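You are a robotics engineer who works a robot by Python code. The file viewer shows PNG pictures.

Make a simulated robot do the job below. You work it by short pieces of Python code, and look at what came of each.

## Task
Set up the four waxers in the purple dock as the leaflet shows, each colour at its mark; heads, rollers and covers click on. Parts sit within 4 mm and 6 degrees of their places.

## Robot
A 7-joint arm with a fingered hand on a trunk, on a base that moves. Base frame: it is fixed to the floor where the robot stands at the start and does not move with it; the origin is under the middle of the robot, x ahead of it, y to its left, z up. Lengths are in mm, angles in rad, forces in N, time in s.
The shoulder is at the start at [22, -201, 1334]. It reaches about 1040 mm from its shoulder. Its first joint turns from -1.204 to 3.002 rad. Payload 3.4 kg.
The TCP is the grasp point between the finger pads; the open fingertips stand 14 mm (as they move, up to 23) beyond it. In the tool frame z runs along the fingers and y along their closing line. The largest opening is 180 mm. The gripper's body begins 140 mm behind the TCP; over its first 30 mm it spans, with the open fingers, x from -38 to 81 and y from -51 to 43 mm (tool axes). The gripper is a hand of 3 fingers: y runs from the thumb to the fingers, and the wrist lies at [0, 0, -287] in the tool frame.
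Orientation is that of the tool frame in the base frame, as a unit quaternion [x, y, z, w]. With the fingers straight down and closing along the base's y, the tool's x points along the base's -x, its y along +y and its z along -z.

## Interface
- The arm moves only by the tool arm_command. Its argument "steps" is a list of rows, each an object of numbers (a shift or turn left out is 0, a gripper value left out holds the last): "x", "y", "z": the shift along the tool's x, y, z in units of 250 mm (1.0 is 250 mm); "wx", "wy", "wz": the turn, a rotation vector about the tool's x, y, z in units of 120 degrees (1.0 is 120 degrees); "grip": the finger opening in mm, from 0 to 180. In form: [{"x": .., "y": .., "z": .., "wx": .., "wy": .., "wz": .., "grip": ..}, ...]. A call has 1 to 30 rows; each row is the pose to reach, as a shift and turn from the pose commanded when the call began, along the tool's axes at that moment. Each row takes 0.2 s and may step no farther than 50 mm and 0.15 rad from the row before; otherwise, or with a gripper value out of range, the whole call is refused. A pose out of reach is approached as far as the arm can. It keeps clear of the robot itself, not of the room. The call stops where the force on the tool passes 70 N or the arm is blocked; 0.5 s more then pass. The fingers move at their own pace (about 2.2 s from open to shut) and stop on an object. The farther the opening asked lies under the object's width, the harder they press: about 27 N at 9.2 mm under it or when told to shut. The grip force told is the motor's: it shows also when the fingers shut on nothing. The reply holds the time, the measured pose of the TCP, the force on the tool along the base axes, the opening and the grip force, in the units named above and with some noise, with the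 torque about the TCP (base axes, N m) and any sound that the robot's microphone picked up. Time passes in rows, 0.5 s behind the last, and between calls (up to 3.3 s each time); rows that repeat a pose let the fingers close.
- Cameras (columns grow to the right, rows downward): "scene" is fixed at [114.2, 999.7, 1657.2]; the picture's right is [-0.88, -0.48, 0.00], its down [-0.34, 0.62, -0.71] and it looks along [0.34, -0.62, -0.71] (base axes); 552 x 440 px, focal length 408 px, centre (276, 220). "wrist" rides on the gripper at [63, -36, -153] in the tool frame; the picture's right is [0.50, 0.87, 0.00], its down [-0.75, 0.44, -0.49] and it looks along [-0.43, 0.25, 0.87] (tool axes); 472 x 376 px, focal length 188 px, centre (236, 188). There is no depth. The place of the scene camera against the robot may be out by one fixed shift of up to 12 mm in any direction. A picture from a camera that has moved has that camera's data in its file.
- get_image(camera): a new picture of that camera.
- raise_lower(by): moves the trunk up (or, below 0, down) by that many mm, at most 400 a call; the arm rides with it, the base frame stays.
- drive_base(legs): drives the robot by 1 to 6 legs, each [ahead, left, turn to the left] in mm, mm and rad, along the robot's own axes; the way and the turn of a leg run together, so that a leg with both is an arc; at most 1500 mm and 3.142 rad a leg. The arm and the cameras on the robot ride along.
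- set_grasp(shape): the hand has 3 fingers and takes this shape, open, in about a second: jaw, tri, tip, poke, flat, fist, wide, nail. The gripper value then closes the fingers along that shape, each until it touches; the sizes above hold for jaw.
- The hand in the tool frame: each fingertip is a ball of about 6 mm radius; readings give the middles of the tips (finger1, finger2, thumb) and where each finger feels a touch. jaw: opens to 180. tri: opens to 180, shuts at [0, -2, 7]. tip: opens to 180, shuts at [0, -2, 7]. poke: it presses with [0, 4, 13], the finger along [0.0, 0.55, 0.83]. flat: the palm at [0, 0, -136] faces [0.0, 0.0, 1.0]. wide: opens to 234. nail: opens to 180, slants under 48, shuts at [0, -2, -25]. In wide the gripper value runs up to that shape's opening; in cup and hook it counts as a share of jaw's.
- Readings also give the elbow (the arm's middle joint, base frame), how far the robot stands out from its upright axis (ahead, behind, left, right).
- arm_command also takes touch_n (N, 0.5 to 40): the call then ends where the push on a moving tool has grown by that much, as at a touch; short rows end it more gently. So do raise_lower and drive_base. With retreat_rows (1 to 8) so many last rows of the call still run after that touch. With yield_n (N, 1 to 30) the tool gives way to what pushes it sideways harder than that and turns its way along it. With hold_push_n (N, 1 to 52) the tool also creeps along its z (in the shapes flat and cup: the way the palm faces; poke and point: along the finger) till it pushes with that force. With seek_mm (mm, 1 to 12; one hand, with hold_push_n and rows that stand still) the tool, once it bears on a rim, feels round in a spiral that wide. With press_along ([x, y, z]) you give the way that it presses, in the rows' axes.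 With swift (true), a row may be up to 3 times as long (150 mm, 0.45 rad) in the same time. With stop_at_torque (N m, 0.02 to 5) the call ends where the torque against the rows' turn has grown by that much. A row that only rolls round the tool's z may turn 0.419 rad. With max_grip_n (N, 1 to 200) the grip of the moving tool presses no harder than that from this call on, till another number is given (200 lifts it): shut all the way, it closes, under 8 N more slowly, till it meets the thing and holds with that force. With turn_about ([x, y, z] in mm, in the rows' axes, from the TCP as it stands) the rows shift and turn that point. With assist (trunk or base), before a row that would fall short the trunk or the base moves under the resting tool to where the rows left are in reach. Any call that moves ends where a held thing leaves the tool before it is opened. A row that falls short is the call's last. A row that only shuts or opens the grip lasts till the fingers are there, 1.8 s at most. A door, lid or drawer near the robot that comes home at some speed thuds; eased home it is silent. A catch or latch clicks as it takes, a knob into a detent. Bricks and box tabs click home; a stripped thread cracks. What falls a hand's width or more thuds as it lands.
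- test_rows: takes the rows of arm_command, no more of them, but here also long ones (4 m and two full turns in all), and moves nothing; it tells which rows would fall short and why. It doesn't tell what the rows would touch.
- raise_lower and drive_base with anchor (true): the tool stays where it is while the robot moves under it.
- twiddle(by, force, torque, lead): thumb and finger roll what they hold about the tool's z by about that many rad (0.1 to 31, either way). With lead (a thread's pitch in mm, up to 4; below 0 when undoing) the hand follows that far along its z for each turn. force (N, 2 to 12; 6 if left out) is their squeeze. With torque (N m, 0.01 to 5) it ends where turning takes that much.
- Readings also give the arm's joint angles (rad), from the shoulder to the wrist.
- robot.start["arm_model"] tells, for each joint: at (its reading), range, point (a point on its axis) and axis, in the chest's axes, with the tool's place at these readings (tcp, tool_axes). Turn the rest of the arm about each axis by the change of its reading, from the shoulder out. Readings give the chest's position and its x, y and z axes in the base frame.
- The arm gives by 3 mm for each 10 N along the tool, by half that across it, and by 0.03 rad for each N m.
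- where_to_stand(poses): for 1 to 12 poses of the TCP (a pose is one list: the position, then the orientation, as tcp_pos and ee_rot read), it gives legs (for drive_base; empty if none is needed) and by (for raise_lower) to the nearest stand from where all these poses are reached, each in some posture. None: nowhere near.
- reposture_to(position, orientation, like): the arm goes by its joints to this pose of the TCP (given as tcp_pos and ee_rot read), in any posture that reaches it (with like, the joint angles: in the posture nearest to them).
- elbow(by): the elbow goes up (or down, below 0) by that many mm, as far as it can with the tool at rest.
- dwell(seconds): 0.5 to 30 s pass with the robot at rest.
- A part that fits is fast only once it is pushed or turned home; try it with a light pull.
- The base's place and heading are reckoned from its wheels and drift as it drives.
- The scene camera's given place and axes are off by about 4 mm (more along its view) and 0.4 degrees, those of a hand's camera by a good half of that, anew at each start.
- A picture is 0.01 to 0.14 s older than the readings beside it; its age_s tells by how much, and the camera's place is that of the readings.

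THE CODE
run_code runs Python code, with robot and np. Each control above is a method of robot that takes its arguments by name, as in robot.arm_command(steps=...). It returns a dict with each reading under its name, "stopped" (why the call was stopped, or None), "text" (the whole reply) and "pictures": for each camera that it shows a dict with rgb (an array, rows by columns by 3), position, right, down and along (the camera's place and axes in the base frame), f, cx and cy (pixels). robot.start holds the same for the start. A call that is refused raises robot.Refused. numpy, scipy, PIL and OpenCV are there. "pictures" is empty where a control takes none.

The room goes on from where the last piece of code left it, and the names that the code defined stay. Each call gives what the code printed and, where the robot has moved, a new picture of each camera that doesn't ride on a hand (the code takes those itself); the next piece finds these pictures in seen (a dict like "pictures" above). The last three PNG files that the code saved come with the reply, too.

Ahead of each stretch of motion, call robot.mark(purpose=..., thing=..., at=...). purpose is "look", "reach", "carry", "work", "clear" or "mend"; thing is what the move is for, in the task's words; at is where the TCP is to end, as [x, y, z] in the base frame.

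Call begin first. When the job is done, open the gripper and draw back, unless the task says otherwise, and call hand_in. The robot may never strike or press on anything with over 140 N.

Request:
begin()

```text
The code runs in /workdir/runs/start0.
time_s: 0.0
tcp_pos: [385.9, -374.6, 1111.4]
ee_rot: [0.0, 1.0, 0.001, -0.001]
force: [1.3, 0.6, -0.1]
ft_torque: [-0.02, -0.04, -0.01]
grip_width: 180.0
gripper_force: 0.1
shape: jaw
fingertips: [[82.6, 48.1, 6.6], [-83.2, 47.9, 6.8], [0.2, -96.4, 7.2]]
joint angles: [-0.291, 1.89, 0.276, 1.99, -1.309, 1.415, 2.061]
elbow: [89.7, -561.4, 1451.3]
trunk travel left (down, up): [-439.0, 103.0]
robot x, y, heading: [-1.5, 0.8, 0.002]
stands out: [478.0, 256.0, 238.0, 653.0]
chest position: [4.2, -7.9, 1333.9]
chest axes: [[1.0, 0.0, -0.0078], [0.0, 1.0, 0.0057], [0.0078, -0.0057, 1.0]]
at 0 s; pictures: scene
```

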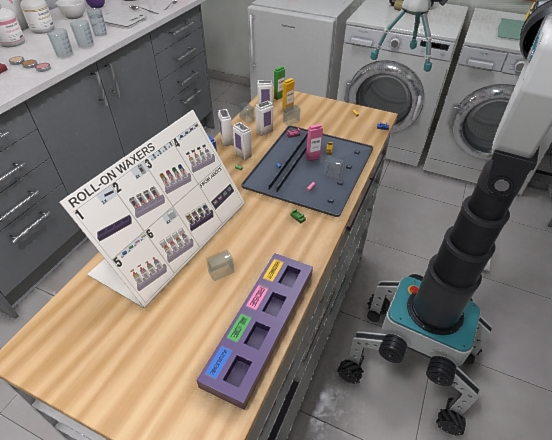

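```python
from PIL import Image
import json
print(robot.start.keys())
print(robot.start['text'])
print(json.dumps(robot.start['arm_model'],default=str))
r=robot.get_image(camera='scene')
print(r.keys())
sc=r['pictures']['scene']
print({k:v for k,v in sc.items() if k!='rgb'})
Image.fromarray(sc['rgb']).resize((1656,1320),Image.LANCZOS).save('sc.png')
r=robot.get_image(camera='wrist')
w=r['pictures']['wrist']
print({k:v for k,v in w.items() if k!='rgb'})
Image.fromarray(w['rgb']).resize((1416,1128),Image.LANCZOS).save('w.png')
```

```text
dict_keys(['stopped', 'text', 'time_s', 'tcp_pos', 'ee_rot', 'force', 'ft_torque', 'grip_width', 'gripper_force', 'shape', 'fingertips', 'joint angles', 'elbow', 'trunk travel left (down, up)', 'robot x, y, heading', 'stands out', 'chest position', 'chest axes', 'pictures', 'arm_model'])
time_s: 0.0
tcp_pos: [385.9, -374.6, 1111.4]
ee_rot: [0.0, 1.0, 0.001, -0.001]
force: [1.3, 0.6, -0.1]
ft_torque: [-0.02, -0.04, -0.01]
grip_width: 180.0
gripper_force: 0.1
shape: jaw
fingertips: [[82.6, 48.1, 6.6], [-83.2, 47.9, 6.8], [0.2, -96.4, 7.2]]
joint angles: [-0.291, 1.89, 0.276, 1.99, -1.309, 1.415, 2.061]
elbow: [89.7, -561.4, 1451.3]
trunk travel left (down, up): [-439.0, 103.0]
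robot x, y, heading: [-1.5, 0.8, 0.002]
stands out: [478.0, 256.0, 238.0, 653.0]
chest position: [4.2, -7.9, 1333.9]
chest axes: [[1.0, 0.0, -0.0078], [0.0, 1.0, 0.0057], [0.0078, -0.0057, 1.0]]
{"at": [-0.29217, 1.89054, 0.27506, 1.98968, -1.30917, 1.41616, 2.06193], "range": [[-1.15192, 2.96706], [-0.40143, 2.56563], [-2.56563, 2.56563], [0.03491, 2.51327], [-2.86234, 2.86234], [-2.00713, 2.00713], [-3.00197, 3.00197]], "point": [[17.8, -118.4, 1.3], [17.8, -193.3, 1.7], [28.2, -302.7, 37.1], [84.4, -555.2, 118.7], [199.3, -529.2, 110.2], [379.0, -358.8, 72.7], [379.4, -359.3, 17.7]], "axis": [[0.0, -1.0, 0.0057], [-0.9581, 0.0017, 0.2865], [0.09, -0.9476, 0.3066], [0.0015, 0.308, 0.9514], [0.8732, 0.4633, -0.1514], [-0.4704, 0.8824, -0.013], [0.0084, -0.0103, -0.9999]], "slides": [false, false, false, false, false, false, false], "tcp": [381.4, -361.7, -214.5], "tool_axes": [[-1.0, 0.0012, -0.0085], [0.0013, 0.9999, -0.0103], [0.0084, -0.0103, -0.9999]]}
dict_keys(['stopped', 'text', 'taken', 'pictures'])
{'position': array([ 114.2,  999.7, 1657.2]), 'right': array([-0.8763, -0.4817,  0.    ]), 'down': array([-0.3398,  0.6181, -0.7089]), 'along': array([ 0.3415, -0.6212, -0.7053]), 'f': 408.4, 'cx': 276.0, 'cy': 220.0, 'age_s': 0.034}
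{'position': array([ 321.5, -411.6, 1265. ]), 'right': array([-0.4975,  0.8674, -0.    ]), 'down': array([0.755 , 0.433 , 0.4925]), 'along': array([ 0.4272,  0.2451, -0.8703]), 'f': 187.9, 'cx': 236.0, 'cy': 188.0, 'age_s': 0.03}
at 0 s; pictures: sc.png, w.png
```

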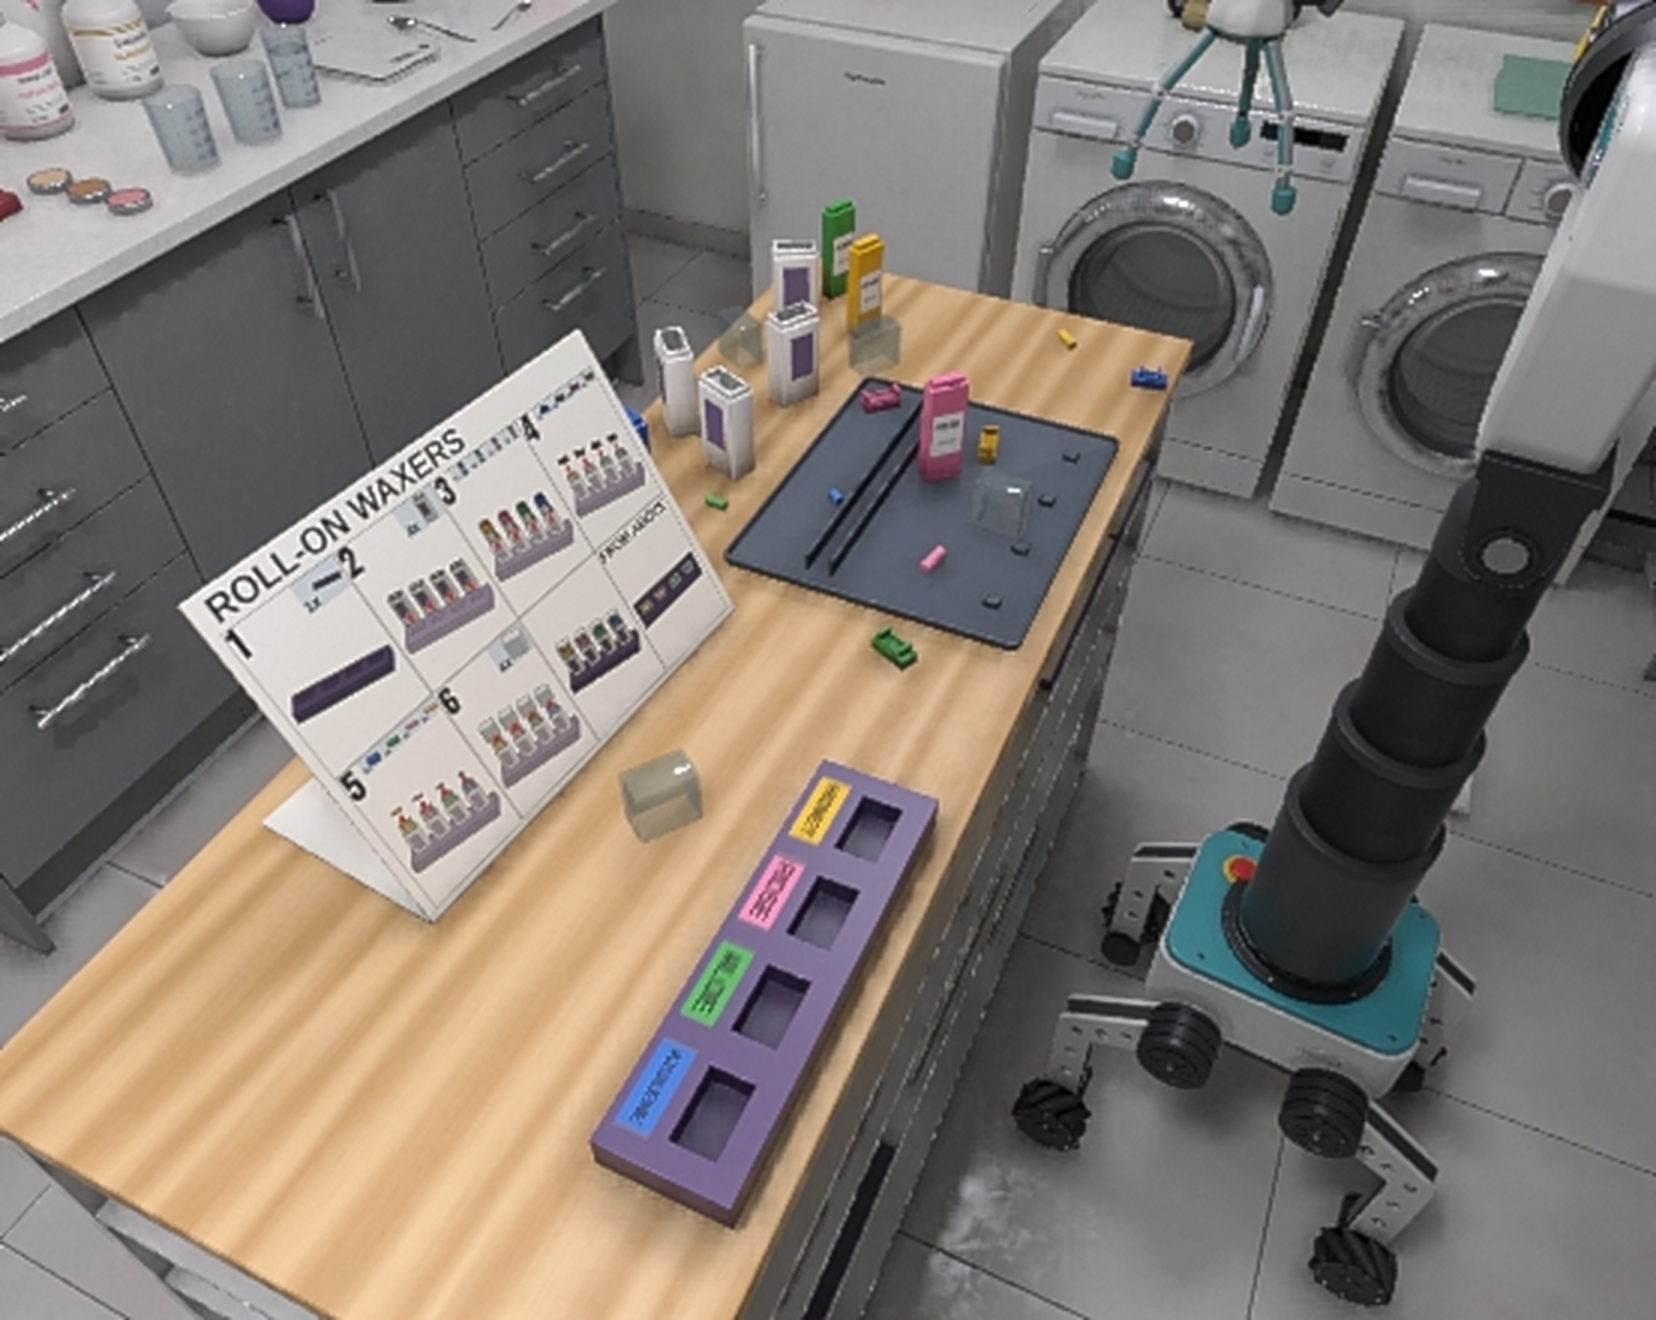

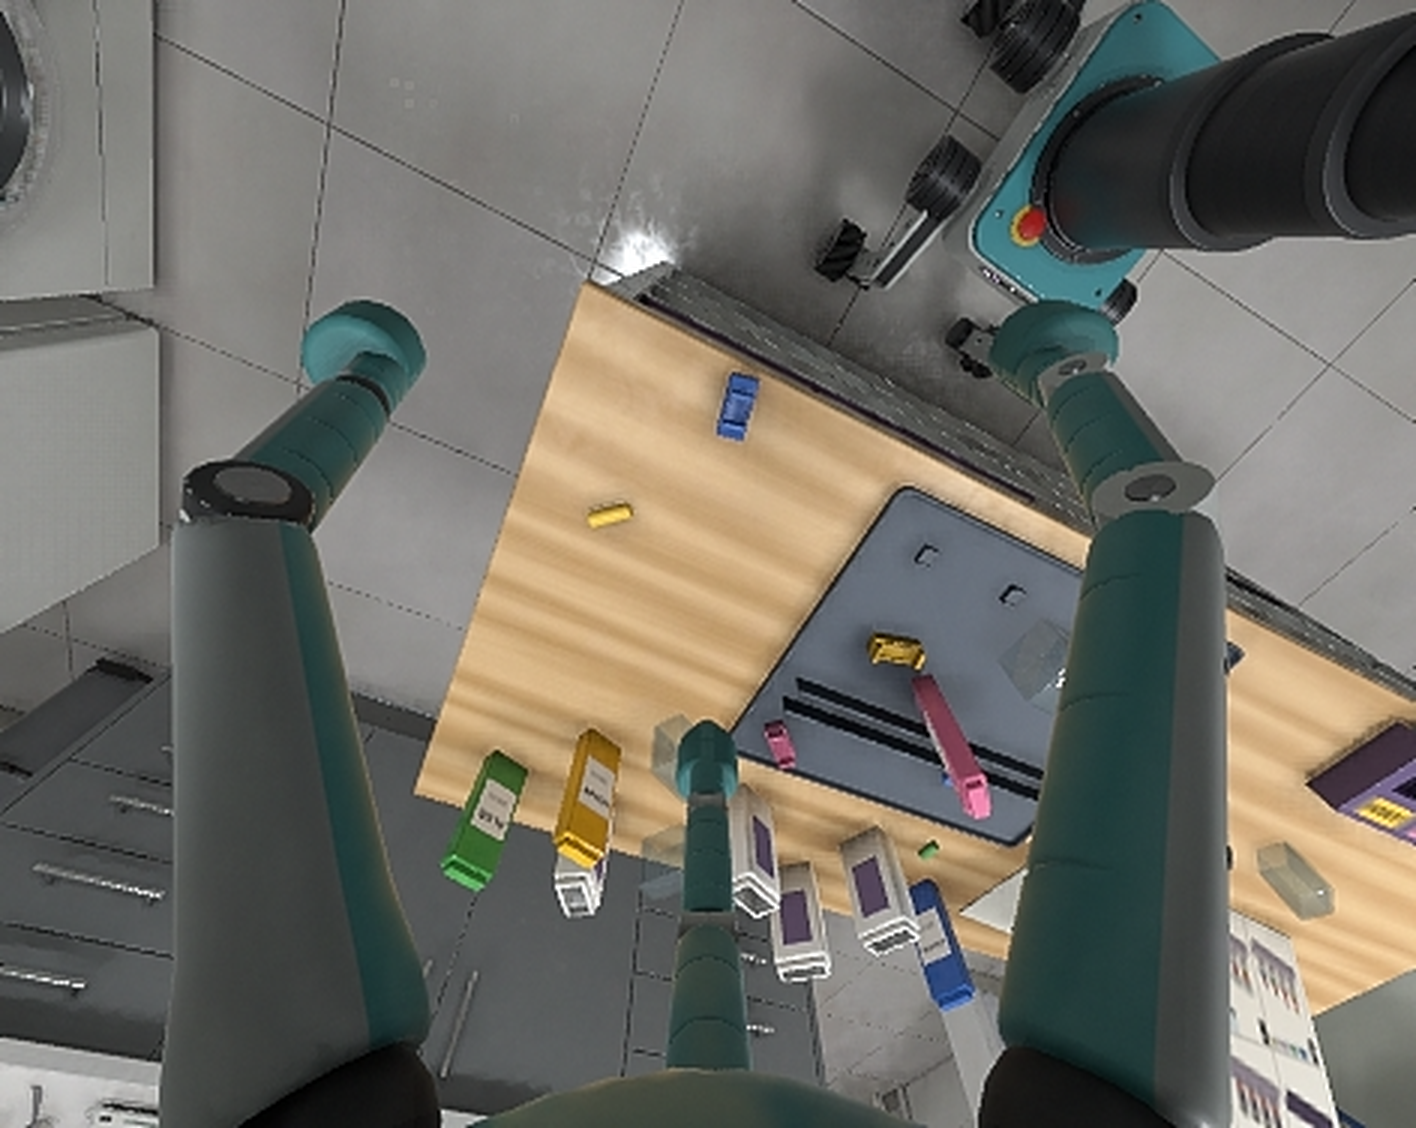

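```python
import cv2
from scipy.spatial.transform import Rotation as Rot
def grab(cam,n=6):
    ims=[];
    for i in range(n):
        p=robot.get_image(camera=cam)['pictures'][cam]; ims.append(p['rgb'].astype(np.float32))
    p=dict(p); p['rgb']=np.mean(ims,0); p['std']=np.std(ims,0).mean()
    return p
def crop(p,x0,y0,x1,y1,s,name=None,grid=None):
    im=np.clip(p['rgb'],0,255).astype(np.uint8)
    c=Image.fromarray(im).crop((x0,y0,x1,y1)).resize((int((x1-x0)*s),int((y1-y0)*s)),Image.BICUBIC)
    if grid:
        from PIL import ImageDraw
        d=ImageDraw.Draw(c)
        for x in range((x0//grid+1)*grid,x1,grid):
            d.line([( (x-x0)*s,0),((x-x0)*s,8)],fill=(255,0,0)); d.text(((x-x0)*s+2,8),str(x),fill=(255,0,0))
        for y in range((y0//grid+1)*grid,y1,grid):
            d.line([(0,(y-y0)*s),(8,(y-y0)*s)],fill=(255,0,0)); d.text((10,(y-y0)*s-4),str(y),fill=(255,0,0))
    if name: c.save(name)
    return c
S0=grab('scene',12); W0=grab('wrist',12)
print(S0['std'],W0['std'])
crop(S0,55,105,250,310,7,'a.png',10)
crop(S0,200,55,400,230,7,'b.png',10)
crop(W0,130,110,400,345,6,'c.png',10)
```

```text
0.7163454 4.313561
at 0 s; pictures: a.png, b.png, c.png
```

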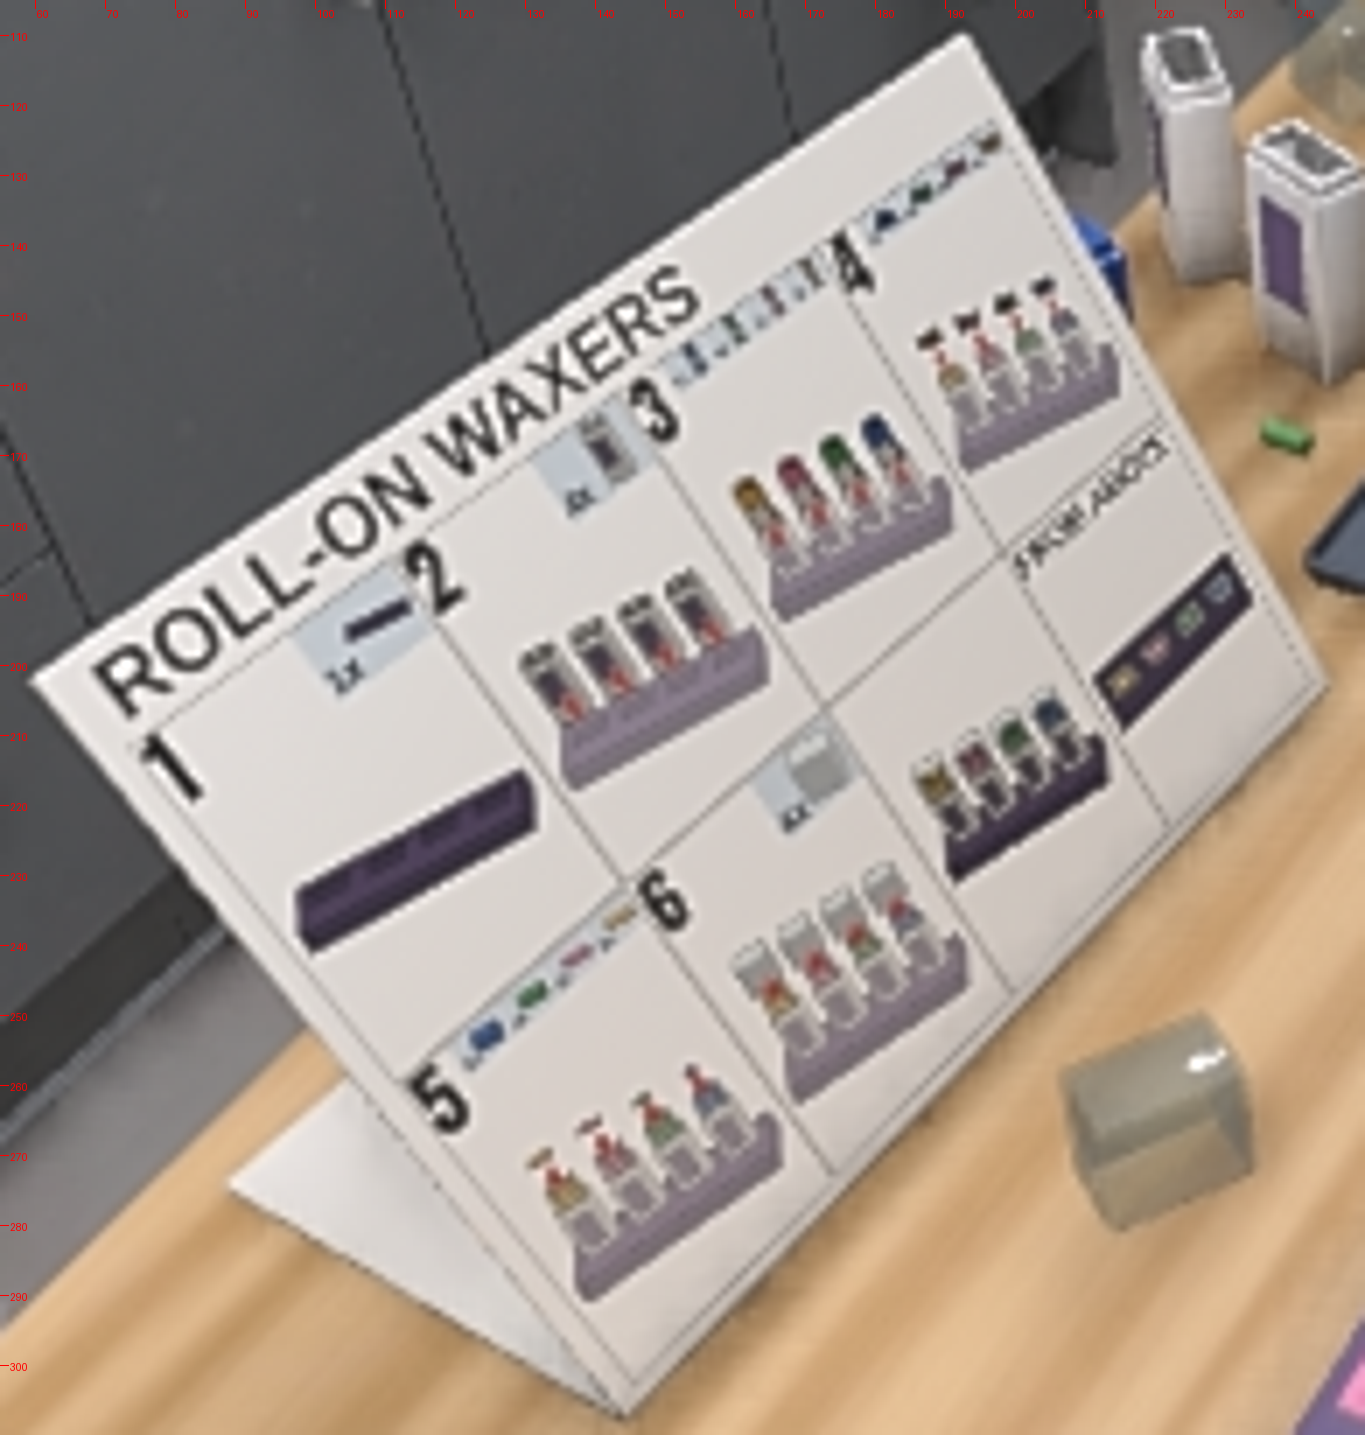

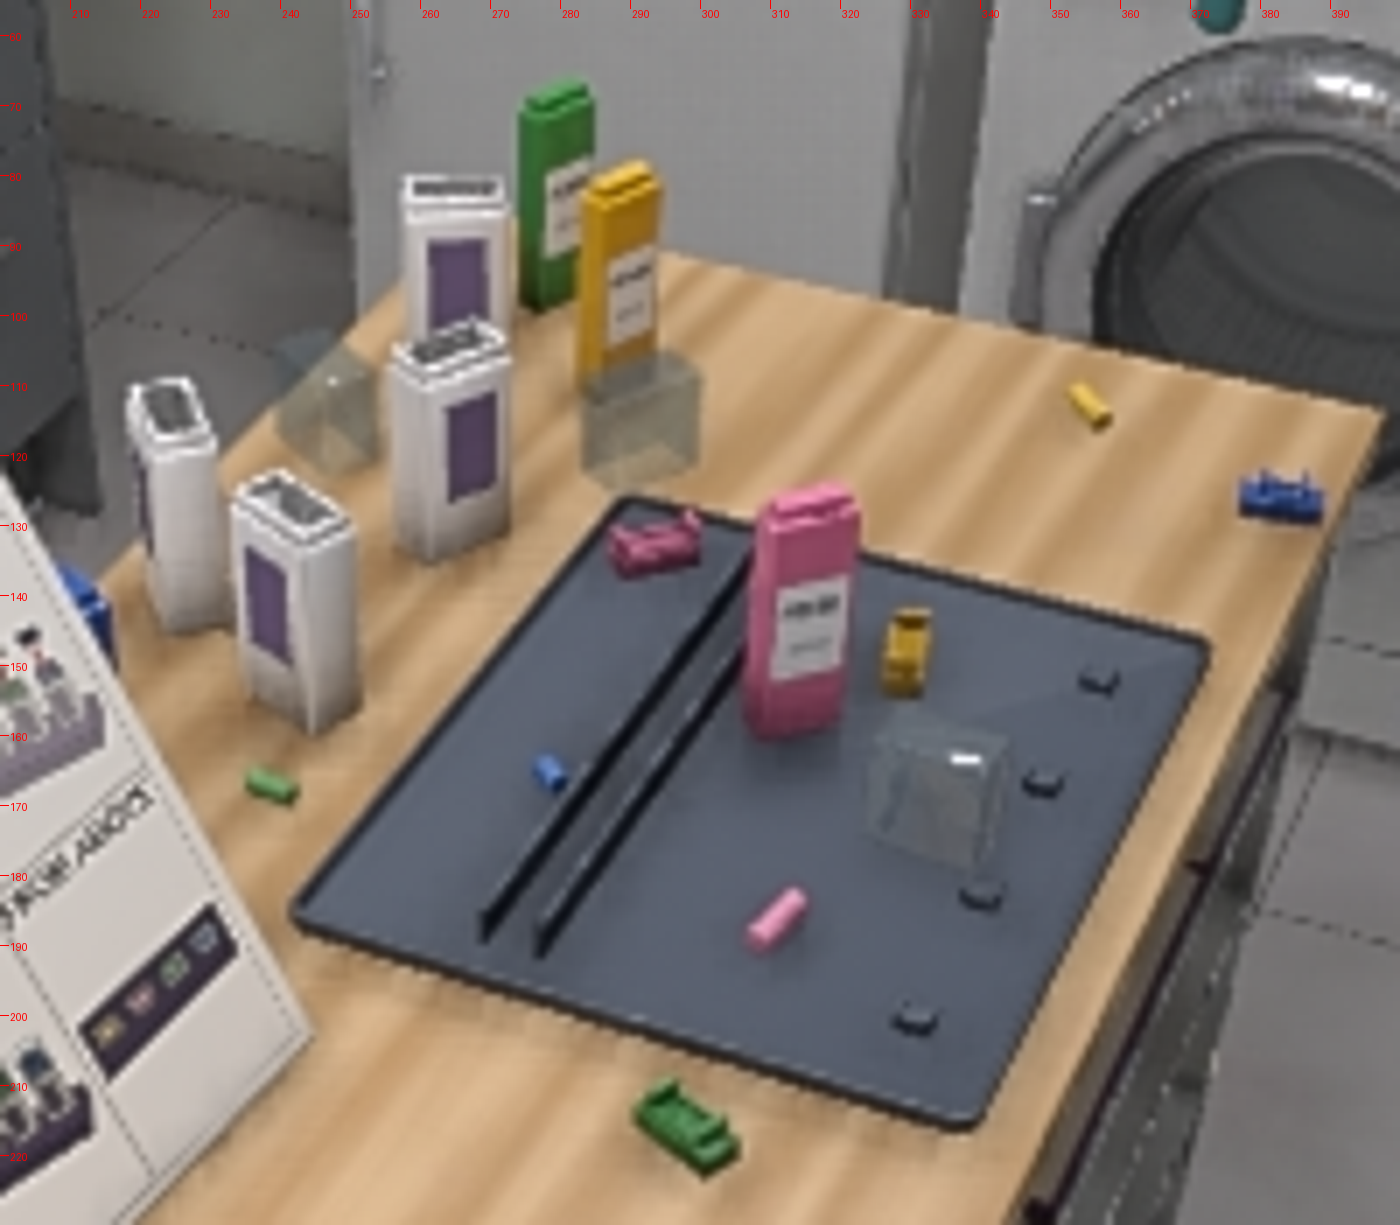

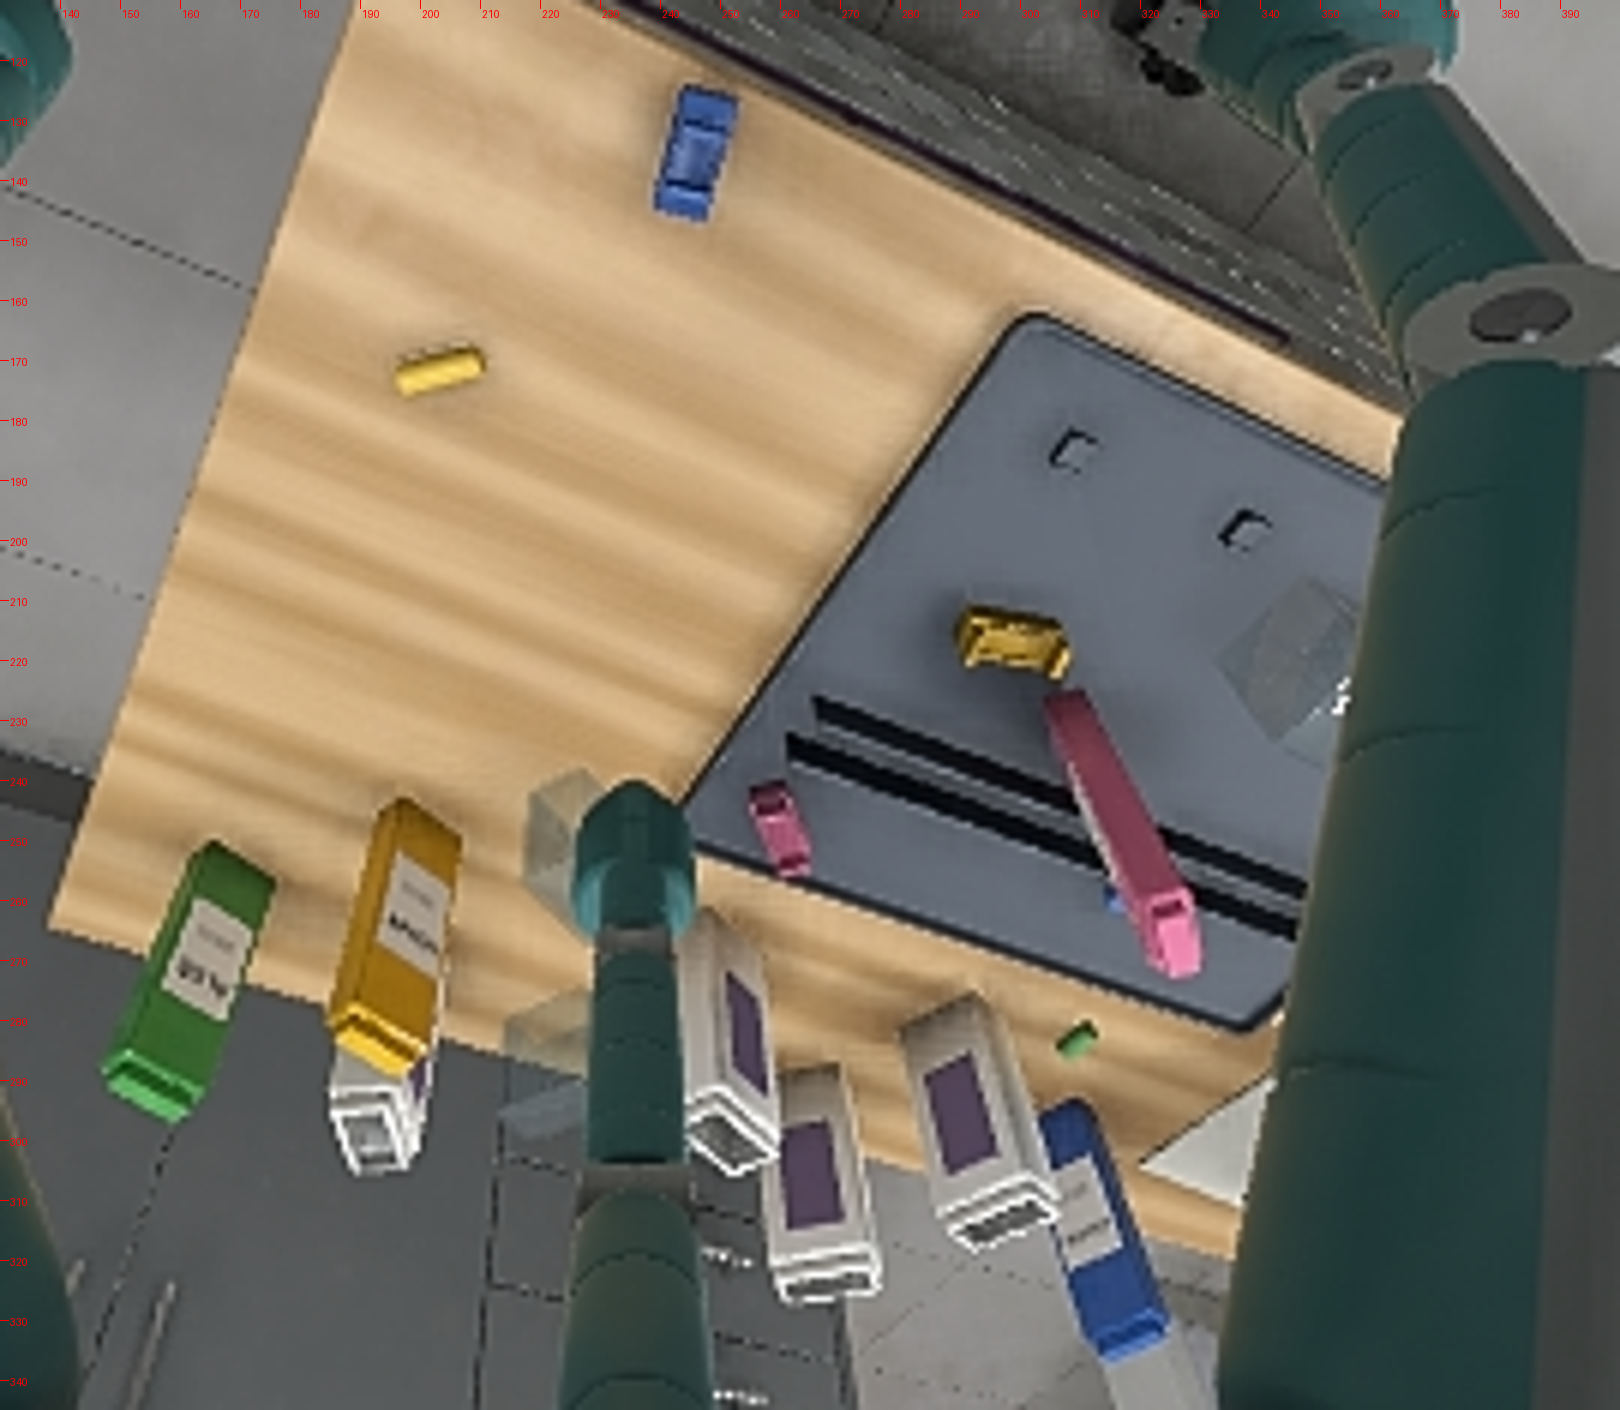

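```python
np.set_printoptions(precision=1,suppress=True,linewidth=160)
def ray(p,u,v):
    d=np.array(p['along'])+np.array(p['right'])*(u-p['cx'])/p['f']+np.array(p['down'])*(v-p['cy'])/p['f']
    return np.array(p['position'],float),d/np.linalg.norm(d)
def onz(p,u,v,z):
    o,d=ray(p,u,v); return o+d*(z-o[2])/d[2]
def tri(*obs):
    A=np.zeros((3,3));b=np.zeros(3);rs=[]
    for p,u,v in obs:
        o,d=ray(p,u,v);M=np.eye(3)-np.outer(d,d);A+=M;b+=M@o;rs.append((o,M))
    X=np.linalg.solve(A,b)
    return X,np.array([np.linalg.norm(M@(X-o)) for o,M in rs])
def proj(p,X):
    X=np.asarray(X,float)-np.array(p['position'])
    z=X@np.array(p['along'])
    return np.stack([p['cx']+p['f']*(X@np.array(p['right']))/z,p['cy']+p['f']*(X@np.array(p['down']))/z],-1)
for n,a,b in [('corner',(397.7,113.2),(195.5,93.7)),('yroller',(355.5,112.7),(203.3,171.8)),('groller',(238.8,167.3),(309.5,283)),('bhead',(383,126),(246,135.5)),('yhead',(329.5,148),(298.5,217)),('phead',(293.5,133),(260,248)),
   ('pinktop',(315.5,126),(326,267)),('yeltop',(288.8,80),(193,284)),('grtop',(279.5,68.5),(154.5,292.5)),('H1top',(242,126.5),(297.5,314)),('H2top',(224,113),(267.5,323.5)),('H3top',(264.5,103.8),(251.5,300)),('H4top',(265,81.7),(192,300)),('bump1',(357,152),(309,185)),('bump2',(349,166.5),(337.5,198))]:
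    print(n,*tri((S0,*a),(W0,*b)))
crop(S0,185,240,330,420,7,'a.png',10)
```

```text
corner [ 382.6 -473.4  830.4] [0.7 0.7]
yroller [ 527.5 -385.2  839.2] [2.9 2.9]
groller [732.6 128.8 845.5] [2.6 2.6]
bhead [ 400.9 -340.   840.9] [0.4 0.4]
yhead [ 514.5 -101.2  853.1] [2.8 2.8]
phead [ 665.7 -127.3  852.5] [4.3 4.3]
pinktop [544.8 -35.1 966.8] [3.5 3.5]
yeltop [ 766.7 -281.6  962.7] [4.3 4.3]
grtop [ 846.7 -355.8  962.3] [7.1 7.1]
H1top [758.9  57.2 952.9] [4.7 4.7]
H2top [856.4  13.7 950.7] [3.6 3.6]
H3top [ 767.7 -102.6  952.3] [4.2 4.2]
H4top [ 850.7 -250.   951.3] [5.7 5.7]
bump1 [ 426.4 -136.1  843.8] [1.5 1.5]
bump2 [419.3 -45.6 845.3] [1. 1.]
at 0 s; pictures: a.png
```

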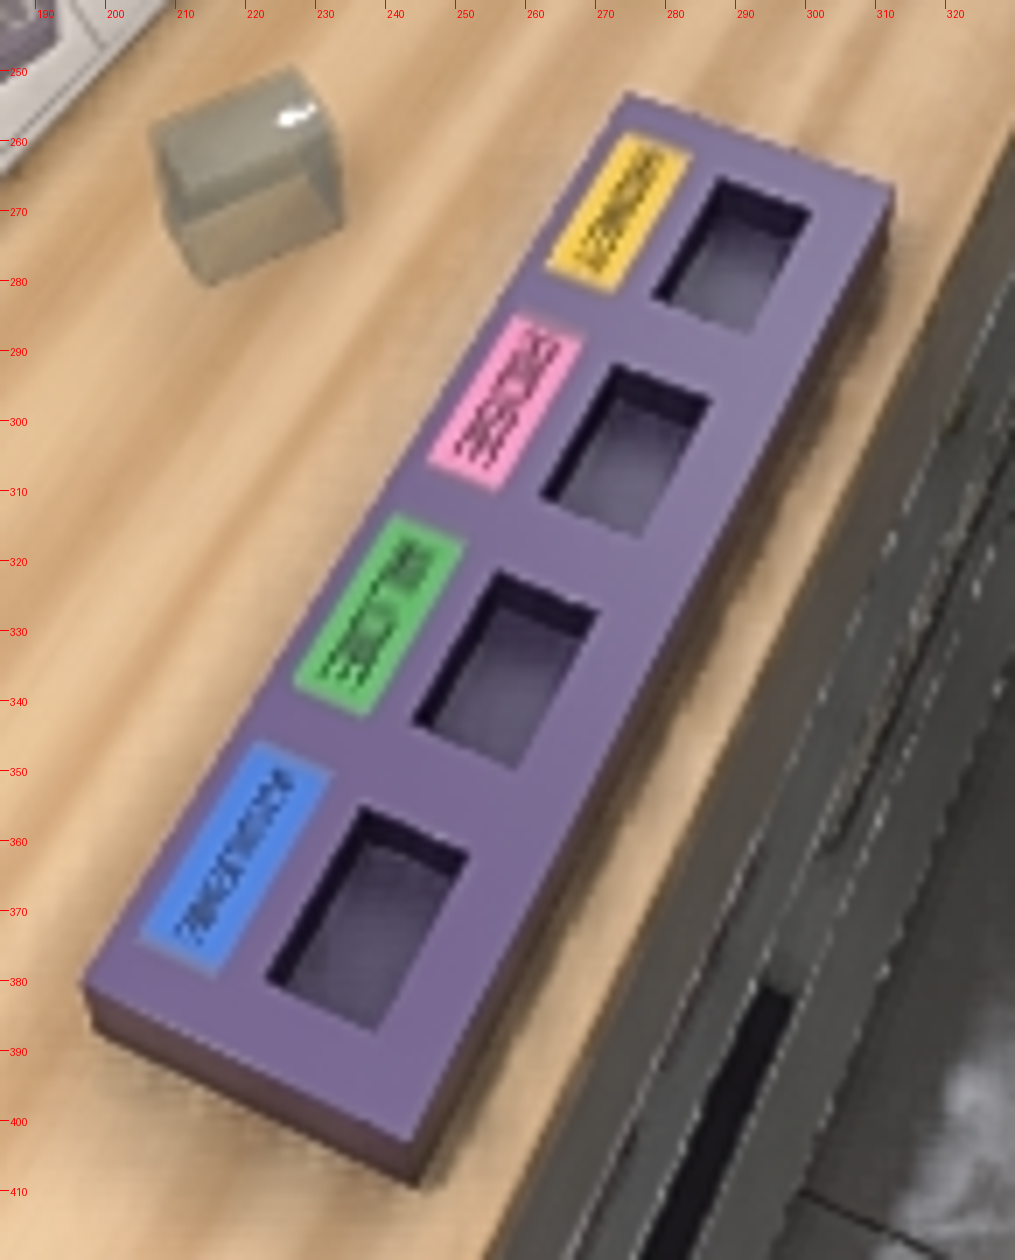

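```python
crop(S0,360,0,450,80,12,'a.png',10)
def ortho(p,x0,x1,y0,y1,z,s,name=None,grid=20):
    # picture: up = +x, left = +y
    H=int((x1-x0)*s);Wd=int((y1-y0)*s)
    xs=x1-(np.arange(H)+.5)/s; ys=y1-(np.arange(Wd)+.5)/s
    X=np.stack(np.broadcast_arrays(xs[:,None],ys[None,:],z),-1)
    uv=proj(p,X.reshape(-1,3)).reshape(H,Wd,2).astype(np.float32)-0.5
    im=cv2.remap(p['rgb'].astype(np.float32),uv[...,0],uv[...,1],cv2.INTER_CUBIC)
    c=Image.fromarray(np.clip(im,0,255).astype(np.uint8))
    from PIL import ImageDraw
    d=ImageDraw.Draw(c)
    if grid:
        for x in np.arange(np.ceil(x0/grid)*grid,x1,grid):
            d.text((2,(x1-x)*s-5),'%d'%x,fill=(255,0,0))
            for y in np.arange(np.ceil(y0/grid)*grid,y1,grid):
                u,v=(y1-y)*s,(x1-x)*s
                d.line([(u-2,v),(u+2,v)],fill=(255,0,0));d.line([(u,v-2),(u,v+2)],fill=(255,0,0))
        for y in np.arange(np.ceil(y0/grid)*grid,y1,grid): d.text(((y1-y)*s-8,2),'%d'%y,fill=(255,0,0))
    if name:c.save(name)
    return c
ortho(S0,330,950,-520,900,838,1.2,'b.png',50)
src=np.float32([[59.3,202.3],[192.5,109.5],[244.8,202.5],[144,307.5]])-0.5
dst=np.float32([[0,0],[1600,0],[1600,1000],[0,1000]])
M=cv2.getPerspectiveTransform(src,dst)
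Image.fromarray(np.clip(cv2.warpPerspective(S0['rgb'],M,(1600,1000),flags=cv2.INTER_CUBIC),0,255).astype(np.uint8)).save('c.png')
for n,uv in [('dock',(274.5,253)),('dock',(312.7,266.5)),('dock',(244,403)),('dock',(196.7,380.5))]: print(n,onz(S0,*uv,866))
for uv in [(244.8,202.5),(144,307.5),(87.5,274)]: print(onz(S0,*uv,838))
```

```text
dock [443.4 408.8 866. ]
dock [339.7 401.7 866. ]
dock [313.7 762.6 866. ]
dock [418.3 770.7 866. ]
[627.6 258.2 838. ]
[641.7 681.4 838. ]
[832.9 674.6 838. ]
at 0 s; pictures: a.png, b.png, c.png
```

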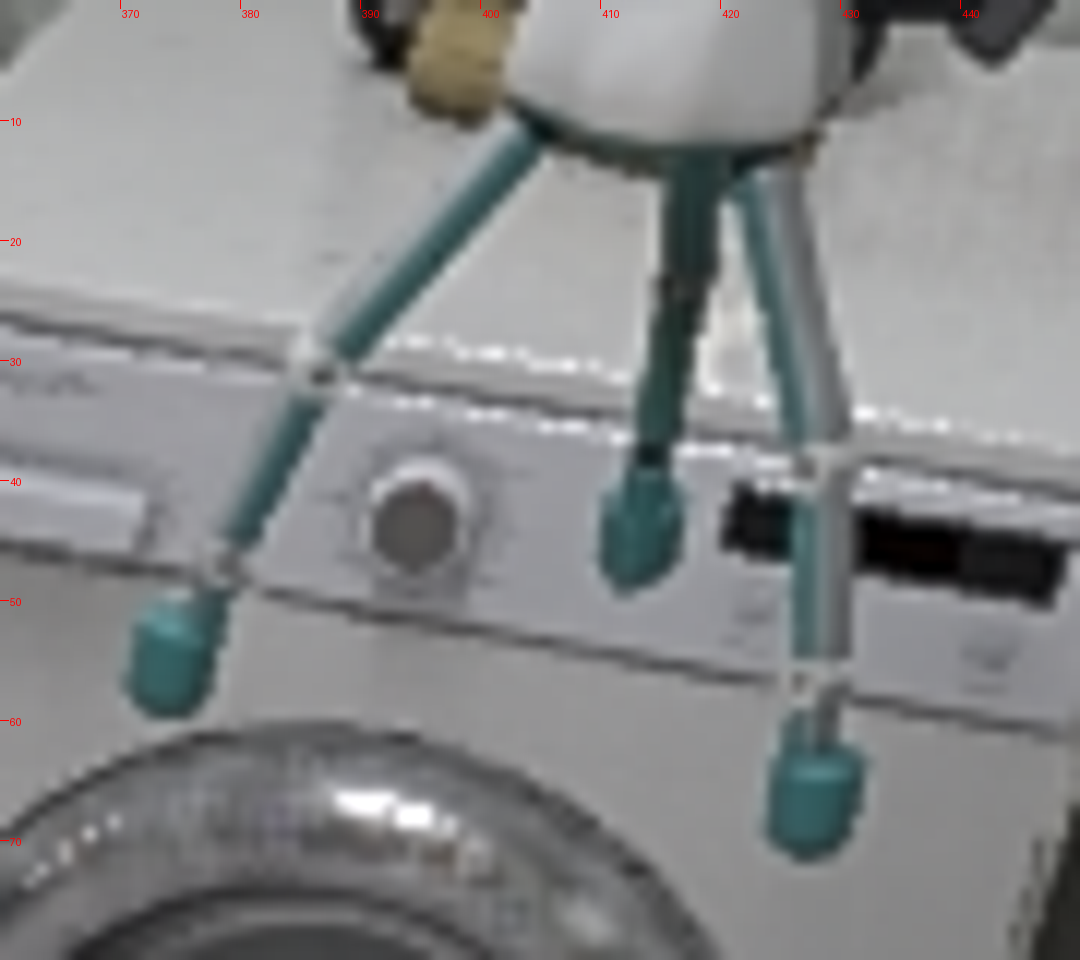

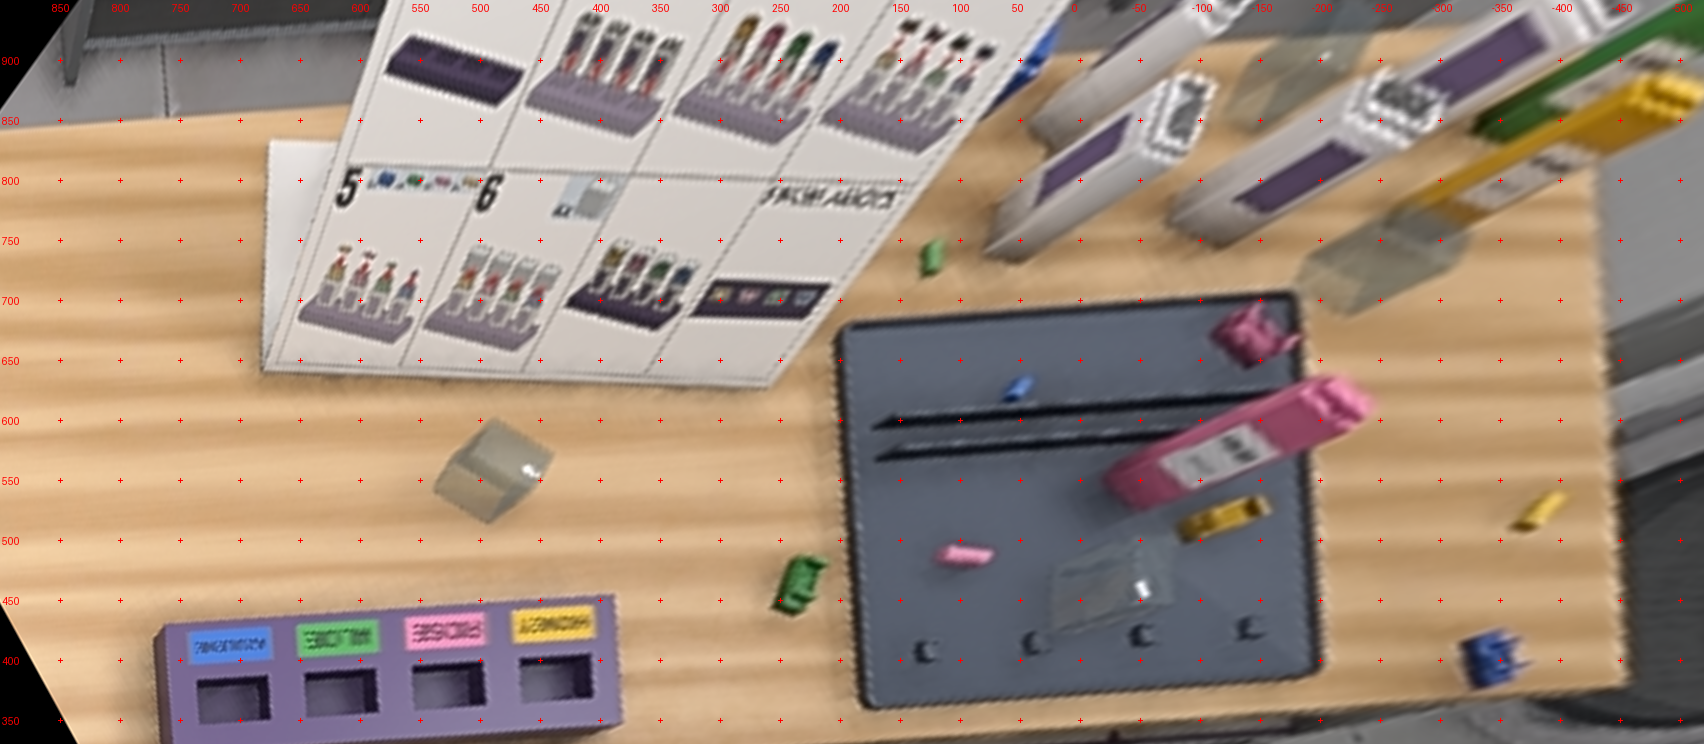

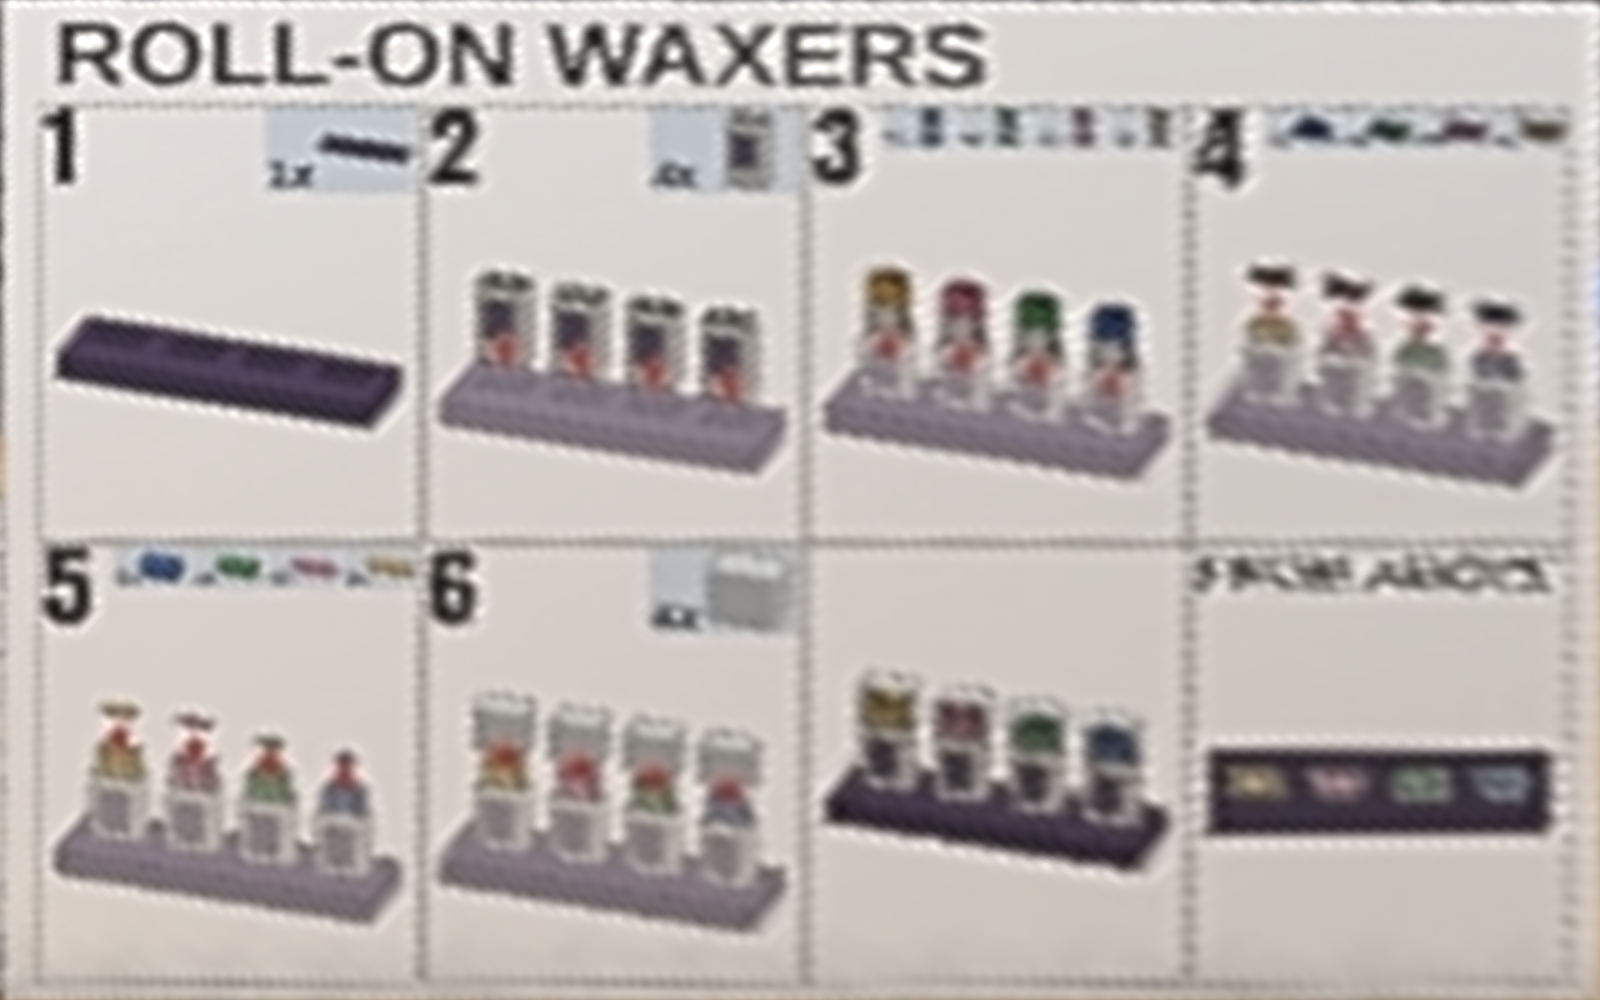

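```python
for uv in [(350,371),(452,422),(374,312),(470,358)]: print('wheel',onz(S0,*uv,50))
print('edge',onz(S0,397.7,113.2,835),onz(S0,246,440,835))
AM=robot.start['arm_model']
Q0=np.array(AM['at']);PT=np.array(AM['point']);AX=np.array(AM['axis']);AX/=np.linalg.norm(AX,axis=1)[:,None];RG=np.array(AM['range'])
TA=np.array(AM['tool_axes']).T
def fk(q,full=False):
    R=np.eye(3);t=np.zeros(3);P=[];A=[]
    for i in range(7):
        P.append(R@PT[i]+t);A.append(R@AX[i])
        Ri=Rot.from_rotvec(AX[i]*(q[i]-Q0[i])).as_matrix()
        t=t+R@(PT[i]-Ri@PT[i]);R=R@Ri
    p=R@np.array(AM['tcp'])+t
    return (p,R@TA,np.array(P),np.array(A)) if full else (p,R@TA)
def Rdown(yaw):  # yaw: direction of tool y in the base frame, degrees
    a=np.radians(yaw);y=np.array([np.cos(a),np.sin(a),0]);z=np.array([0,0,-1.]);return np.stack([np.cross(y,z),y,z],1)
def quat(R): return Rot.from_matrix(R).as_quat().tolist()
P_parts={'H1':(759,57,945),'H2':(856,14,945),'H3':(768,-103,945),'H4':(851,-250,945),'Cp':(545,-35,960),'Cy':(767,-282,960),'Cg':(847,-356,960),'Cb':(850,110,960),
'hb':(401,-340,850),'hy':(514,-101,850),'hp':(666,-127,850),'hg':(462,232,850),'ry':(527,-385,850),'rg':(733,129,850),'rp':(490,98,850),'rb':(627,50,850),
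'K1':(555,495,885),'K2':(455,-5,885),'K3':(715,-205,885),'K4':(865,-140,885),'Sy':(385,450,960),'Sb':(366,714,960),'Sbh':(366,714,1090)}
for names in (['H1','H2','H3','H4','Cg','hb','ry','K4','Sy','Sb','Sbh'],['H1','H2','Sy','Sb','Sbh'],['H1','H2','H3','H4','Sy','Sb'],['H2'],['Cg']):
    r=robot.where_to_stand(poses=[list(map(float,P_parts[n]))+quat(Rdown(90)) for n in names])
    print(names,r['text'])
for n,t in [('thumb',(0,-96,7)),('f1',(83,48,7)),('f2',(-83,48,7))]:
    X=np.array(robot.start['tcp_pos'])+Rot.from_quat(robot.start['ee_rot']).apply(t)
    print(n,proj(S0,X),proj(W0,X))
```

```text
wheel [209.  202.3  50. ]
wheel [-196.6  203.6   50. ]
wheel [ 215.8 -110.6   50. ]
wheel [-208.3  -90.9   50. ]
edge [ 381.8 -465.3  835. ] [282.7 808.5 835. ]
['H1', 'H2', 'H3', 'H4', 'Cg', 'hb', 'ry', 'K4', 'Sy', 'Sb', 'Sbh'] legs: [[75.0, 0.0, 0.0], [0.0, 0.0, 1.571]]
by: -100.0
['H1', 'H2', 'Sy', 'Sb', 'Sbh'] legs: [[75.0, 150.0, 0.0], [0.0, 0.0, 1.571]]
by: 0.0
['H1', 'H2', 'H3', 'H4', 'Sy', 'Sb'] legs: [[75.0, 75.0, 0.0], [0.0, 0.0, 1.571]]
by: -100.0
['H2'] legs: [[75.0, 0.0, 0.0], [0.0, 0.0, 1.571]]
by: 0.0
['Cg'] legs: [[225.0, -525.0, 0.0], [0.0, 0.0, 0.524]]
by: 0.0
thumb [413.5  41.8] [133.8 119.1]
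f1 [427.3  62.7] [338.3 118.7]
f2 [376.4  52.2] [236.4 245.9]
at 0 s; pictures: scene
```

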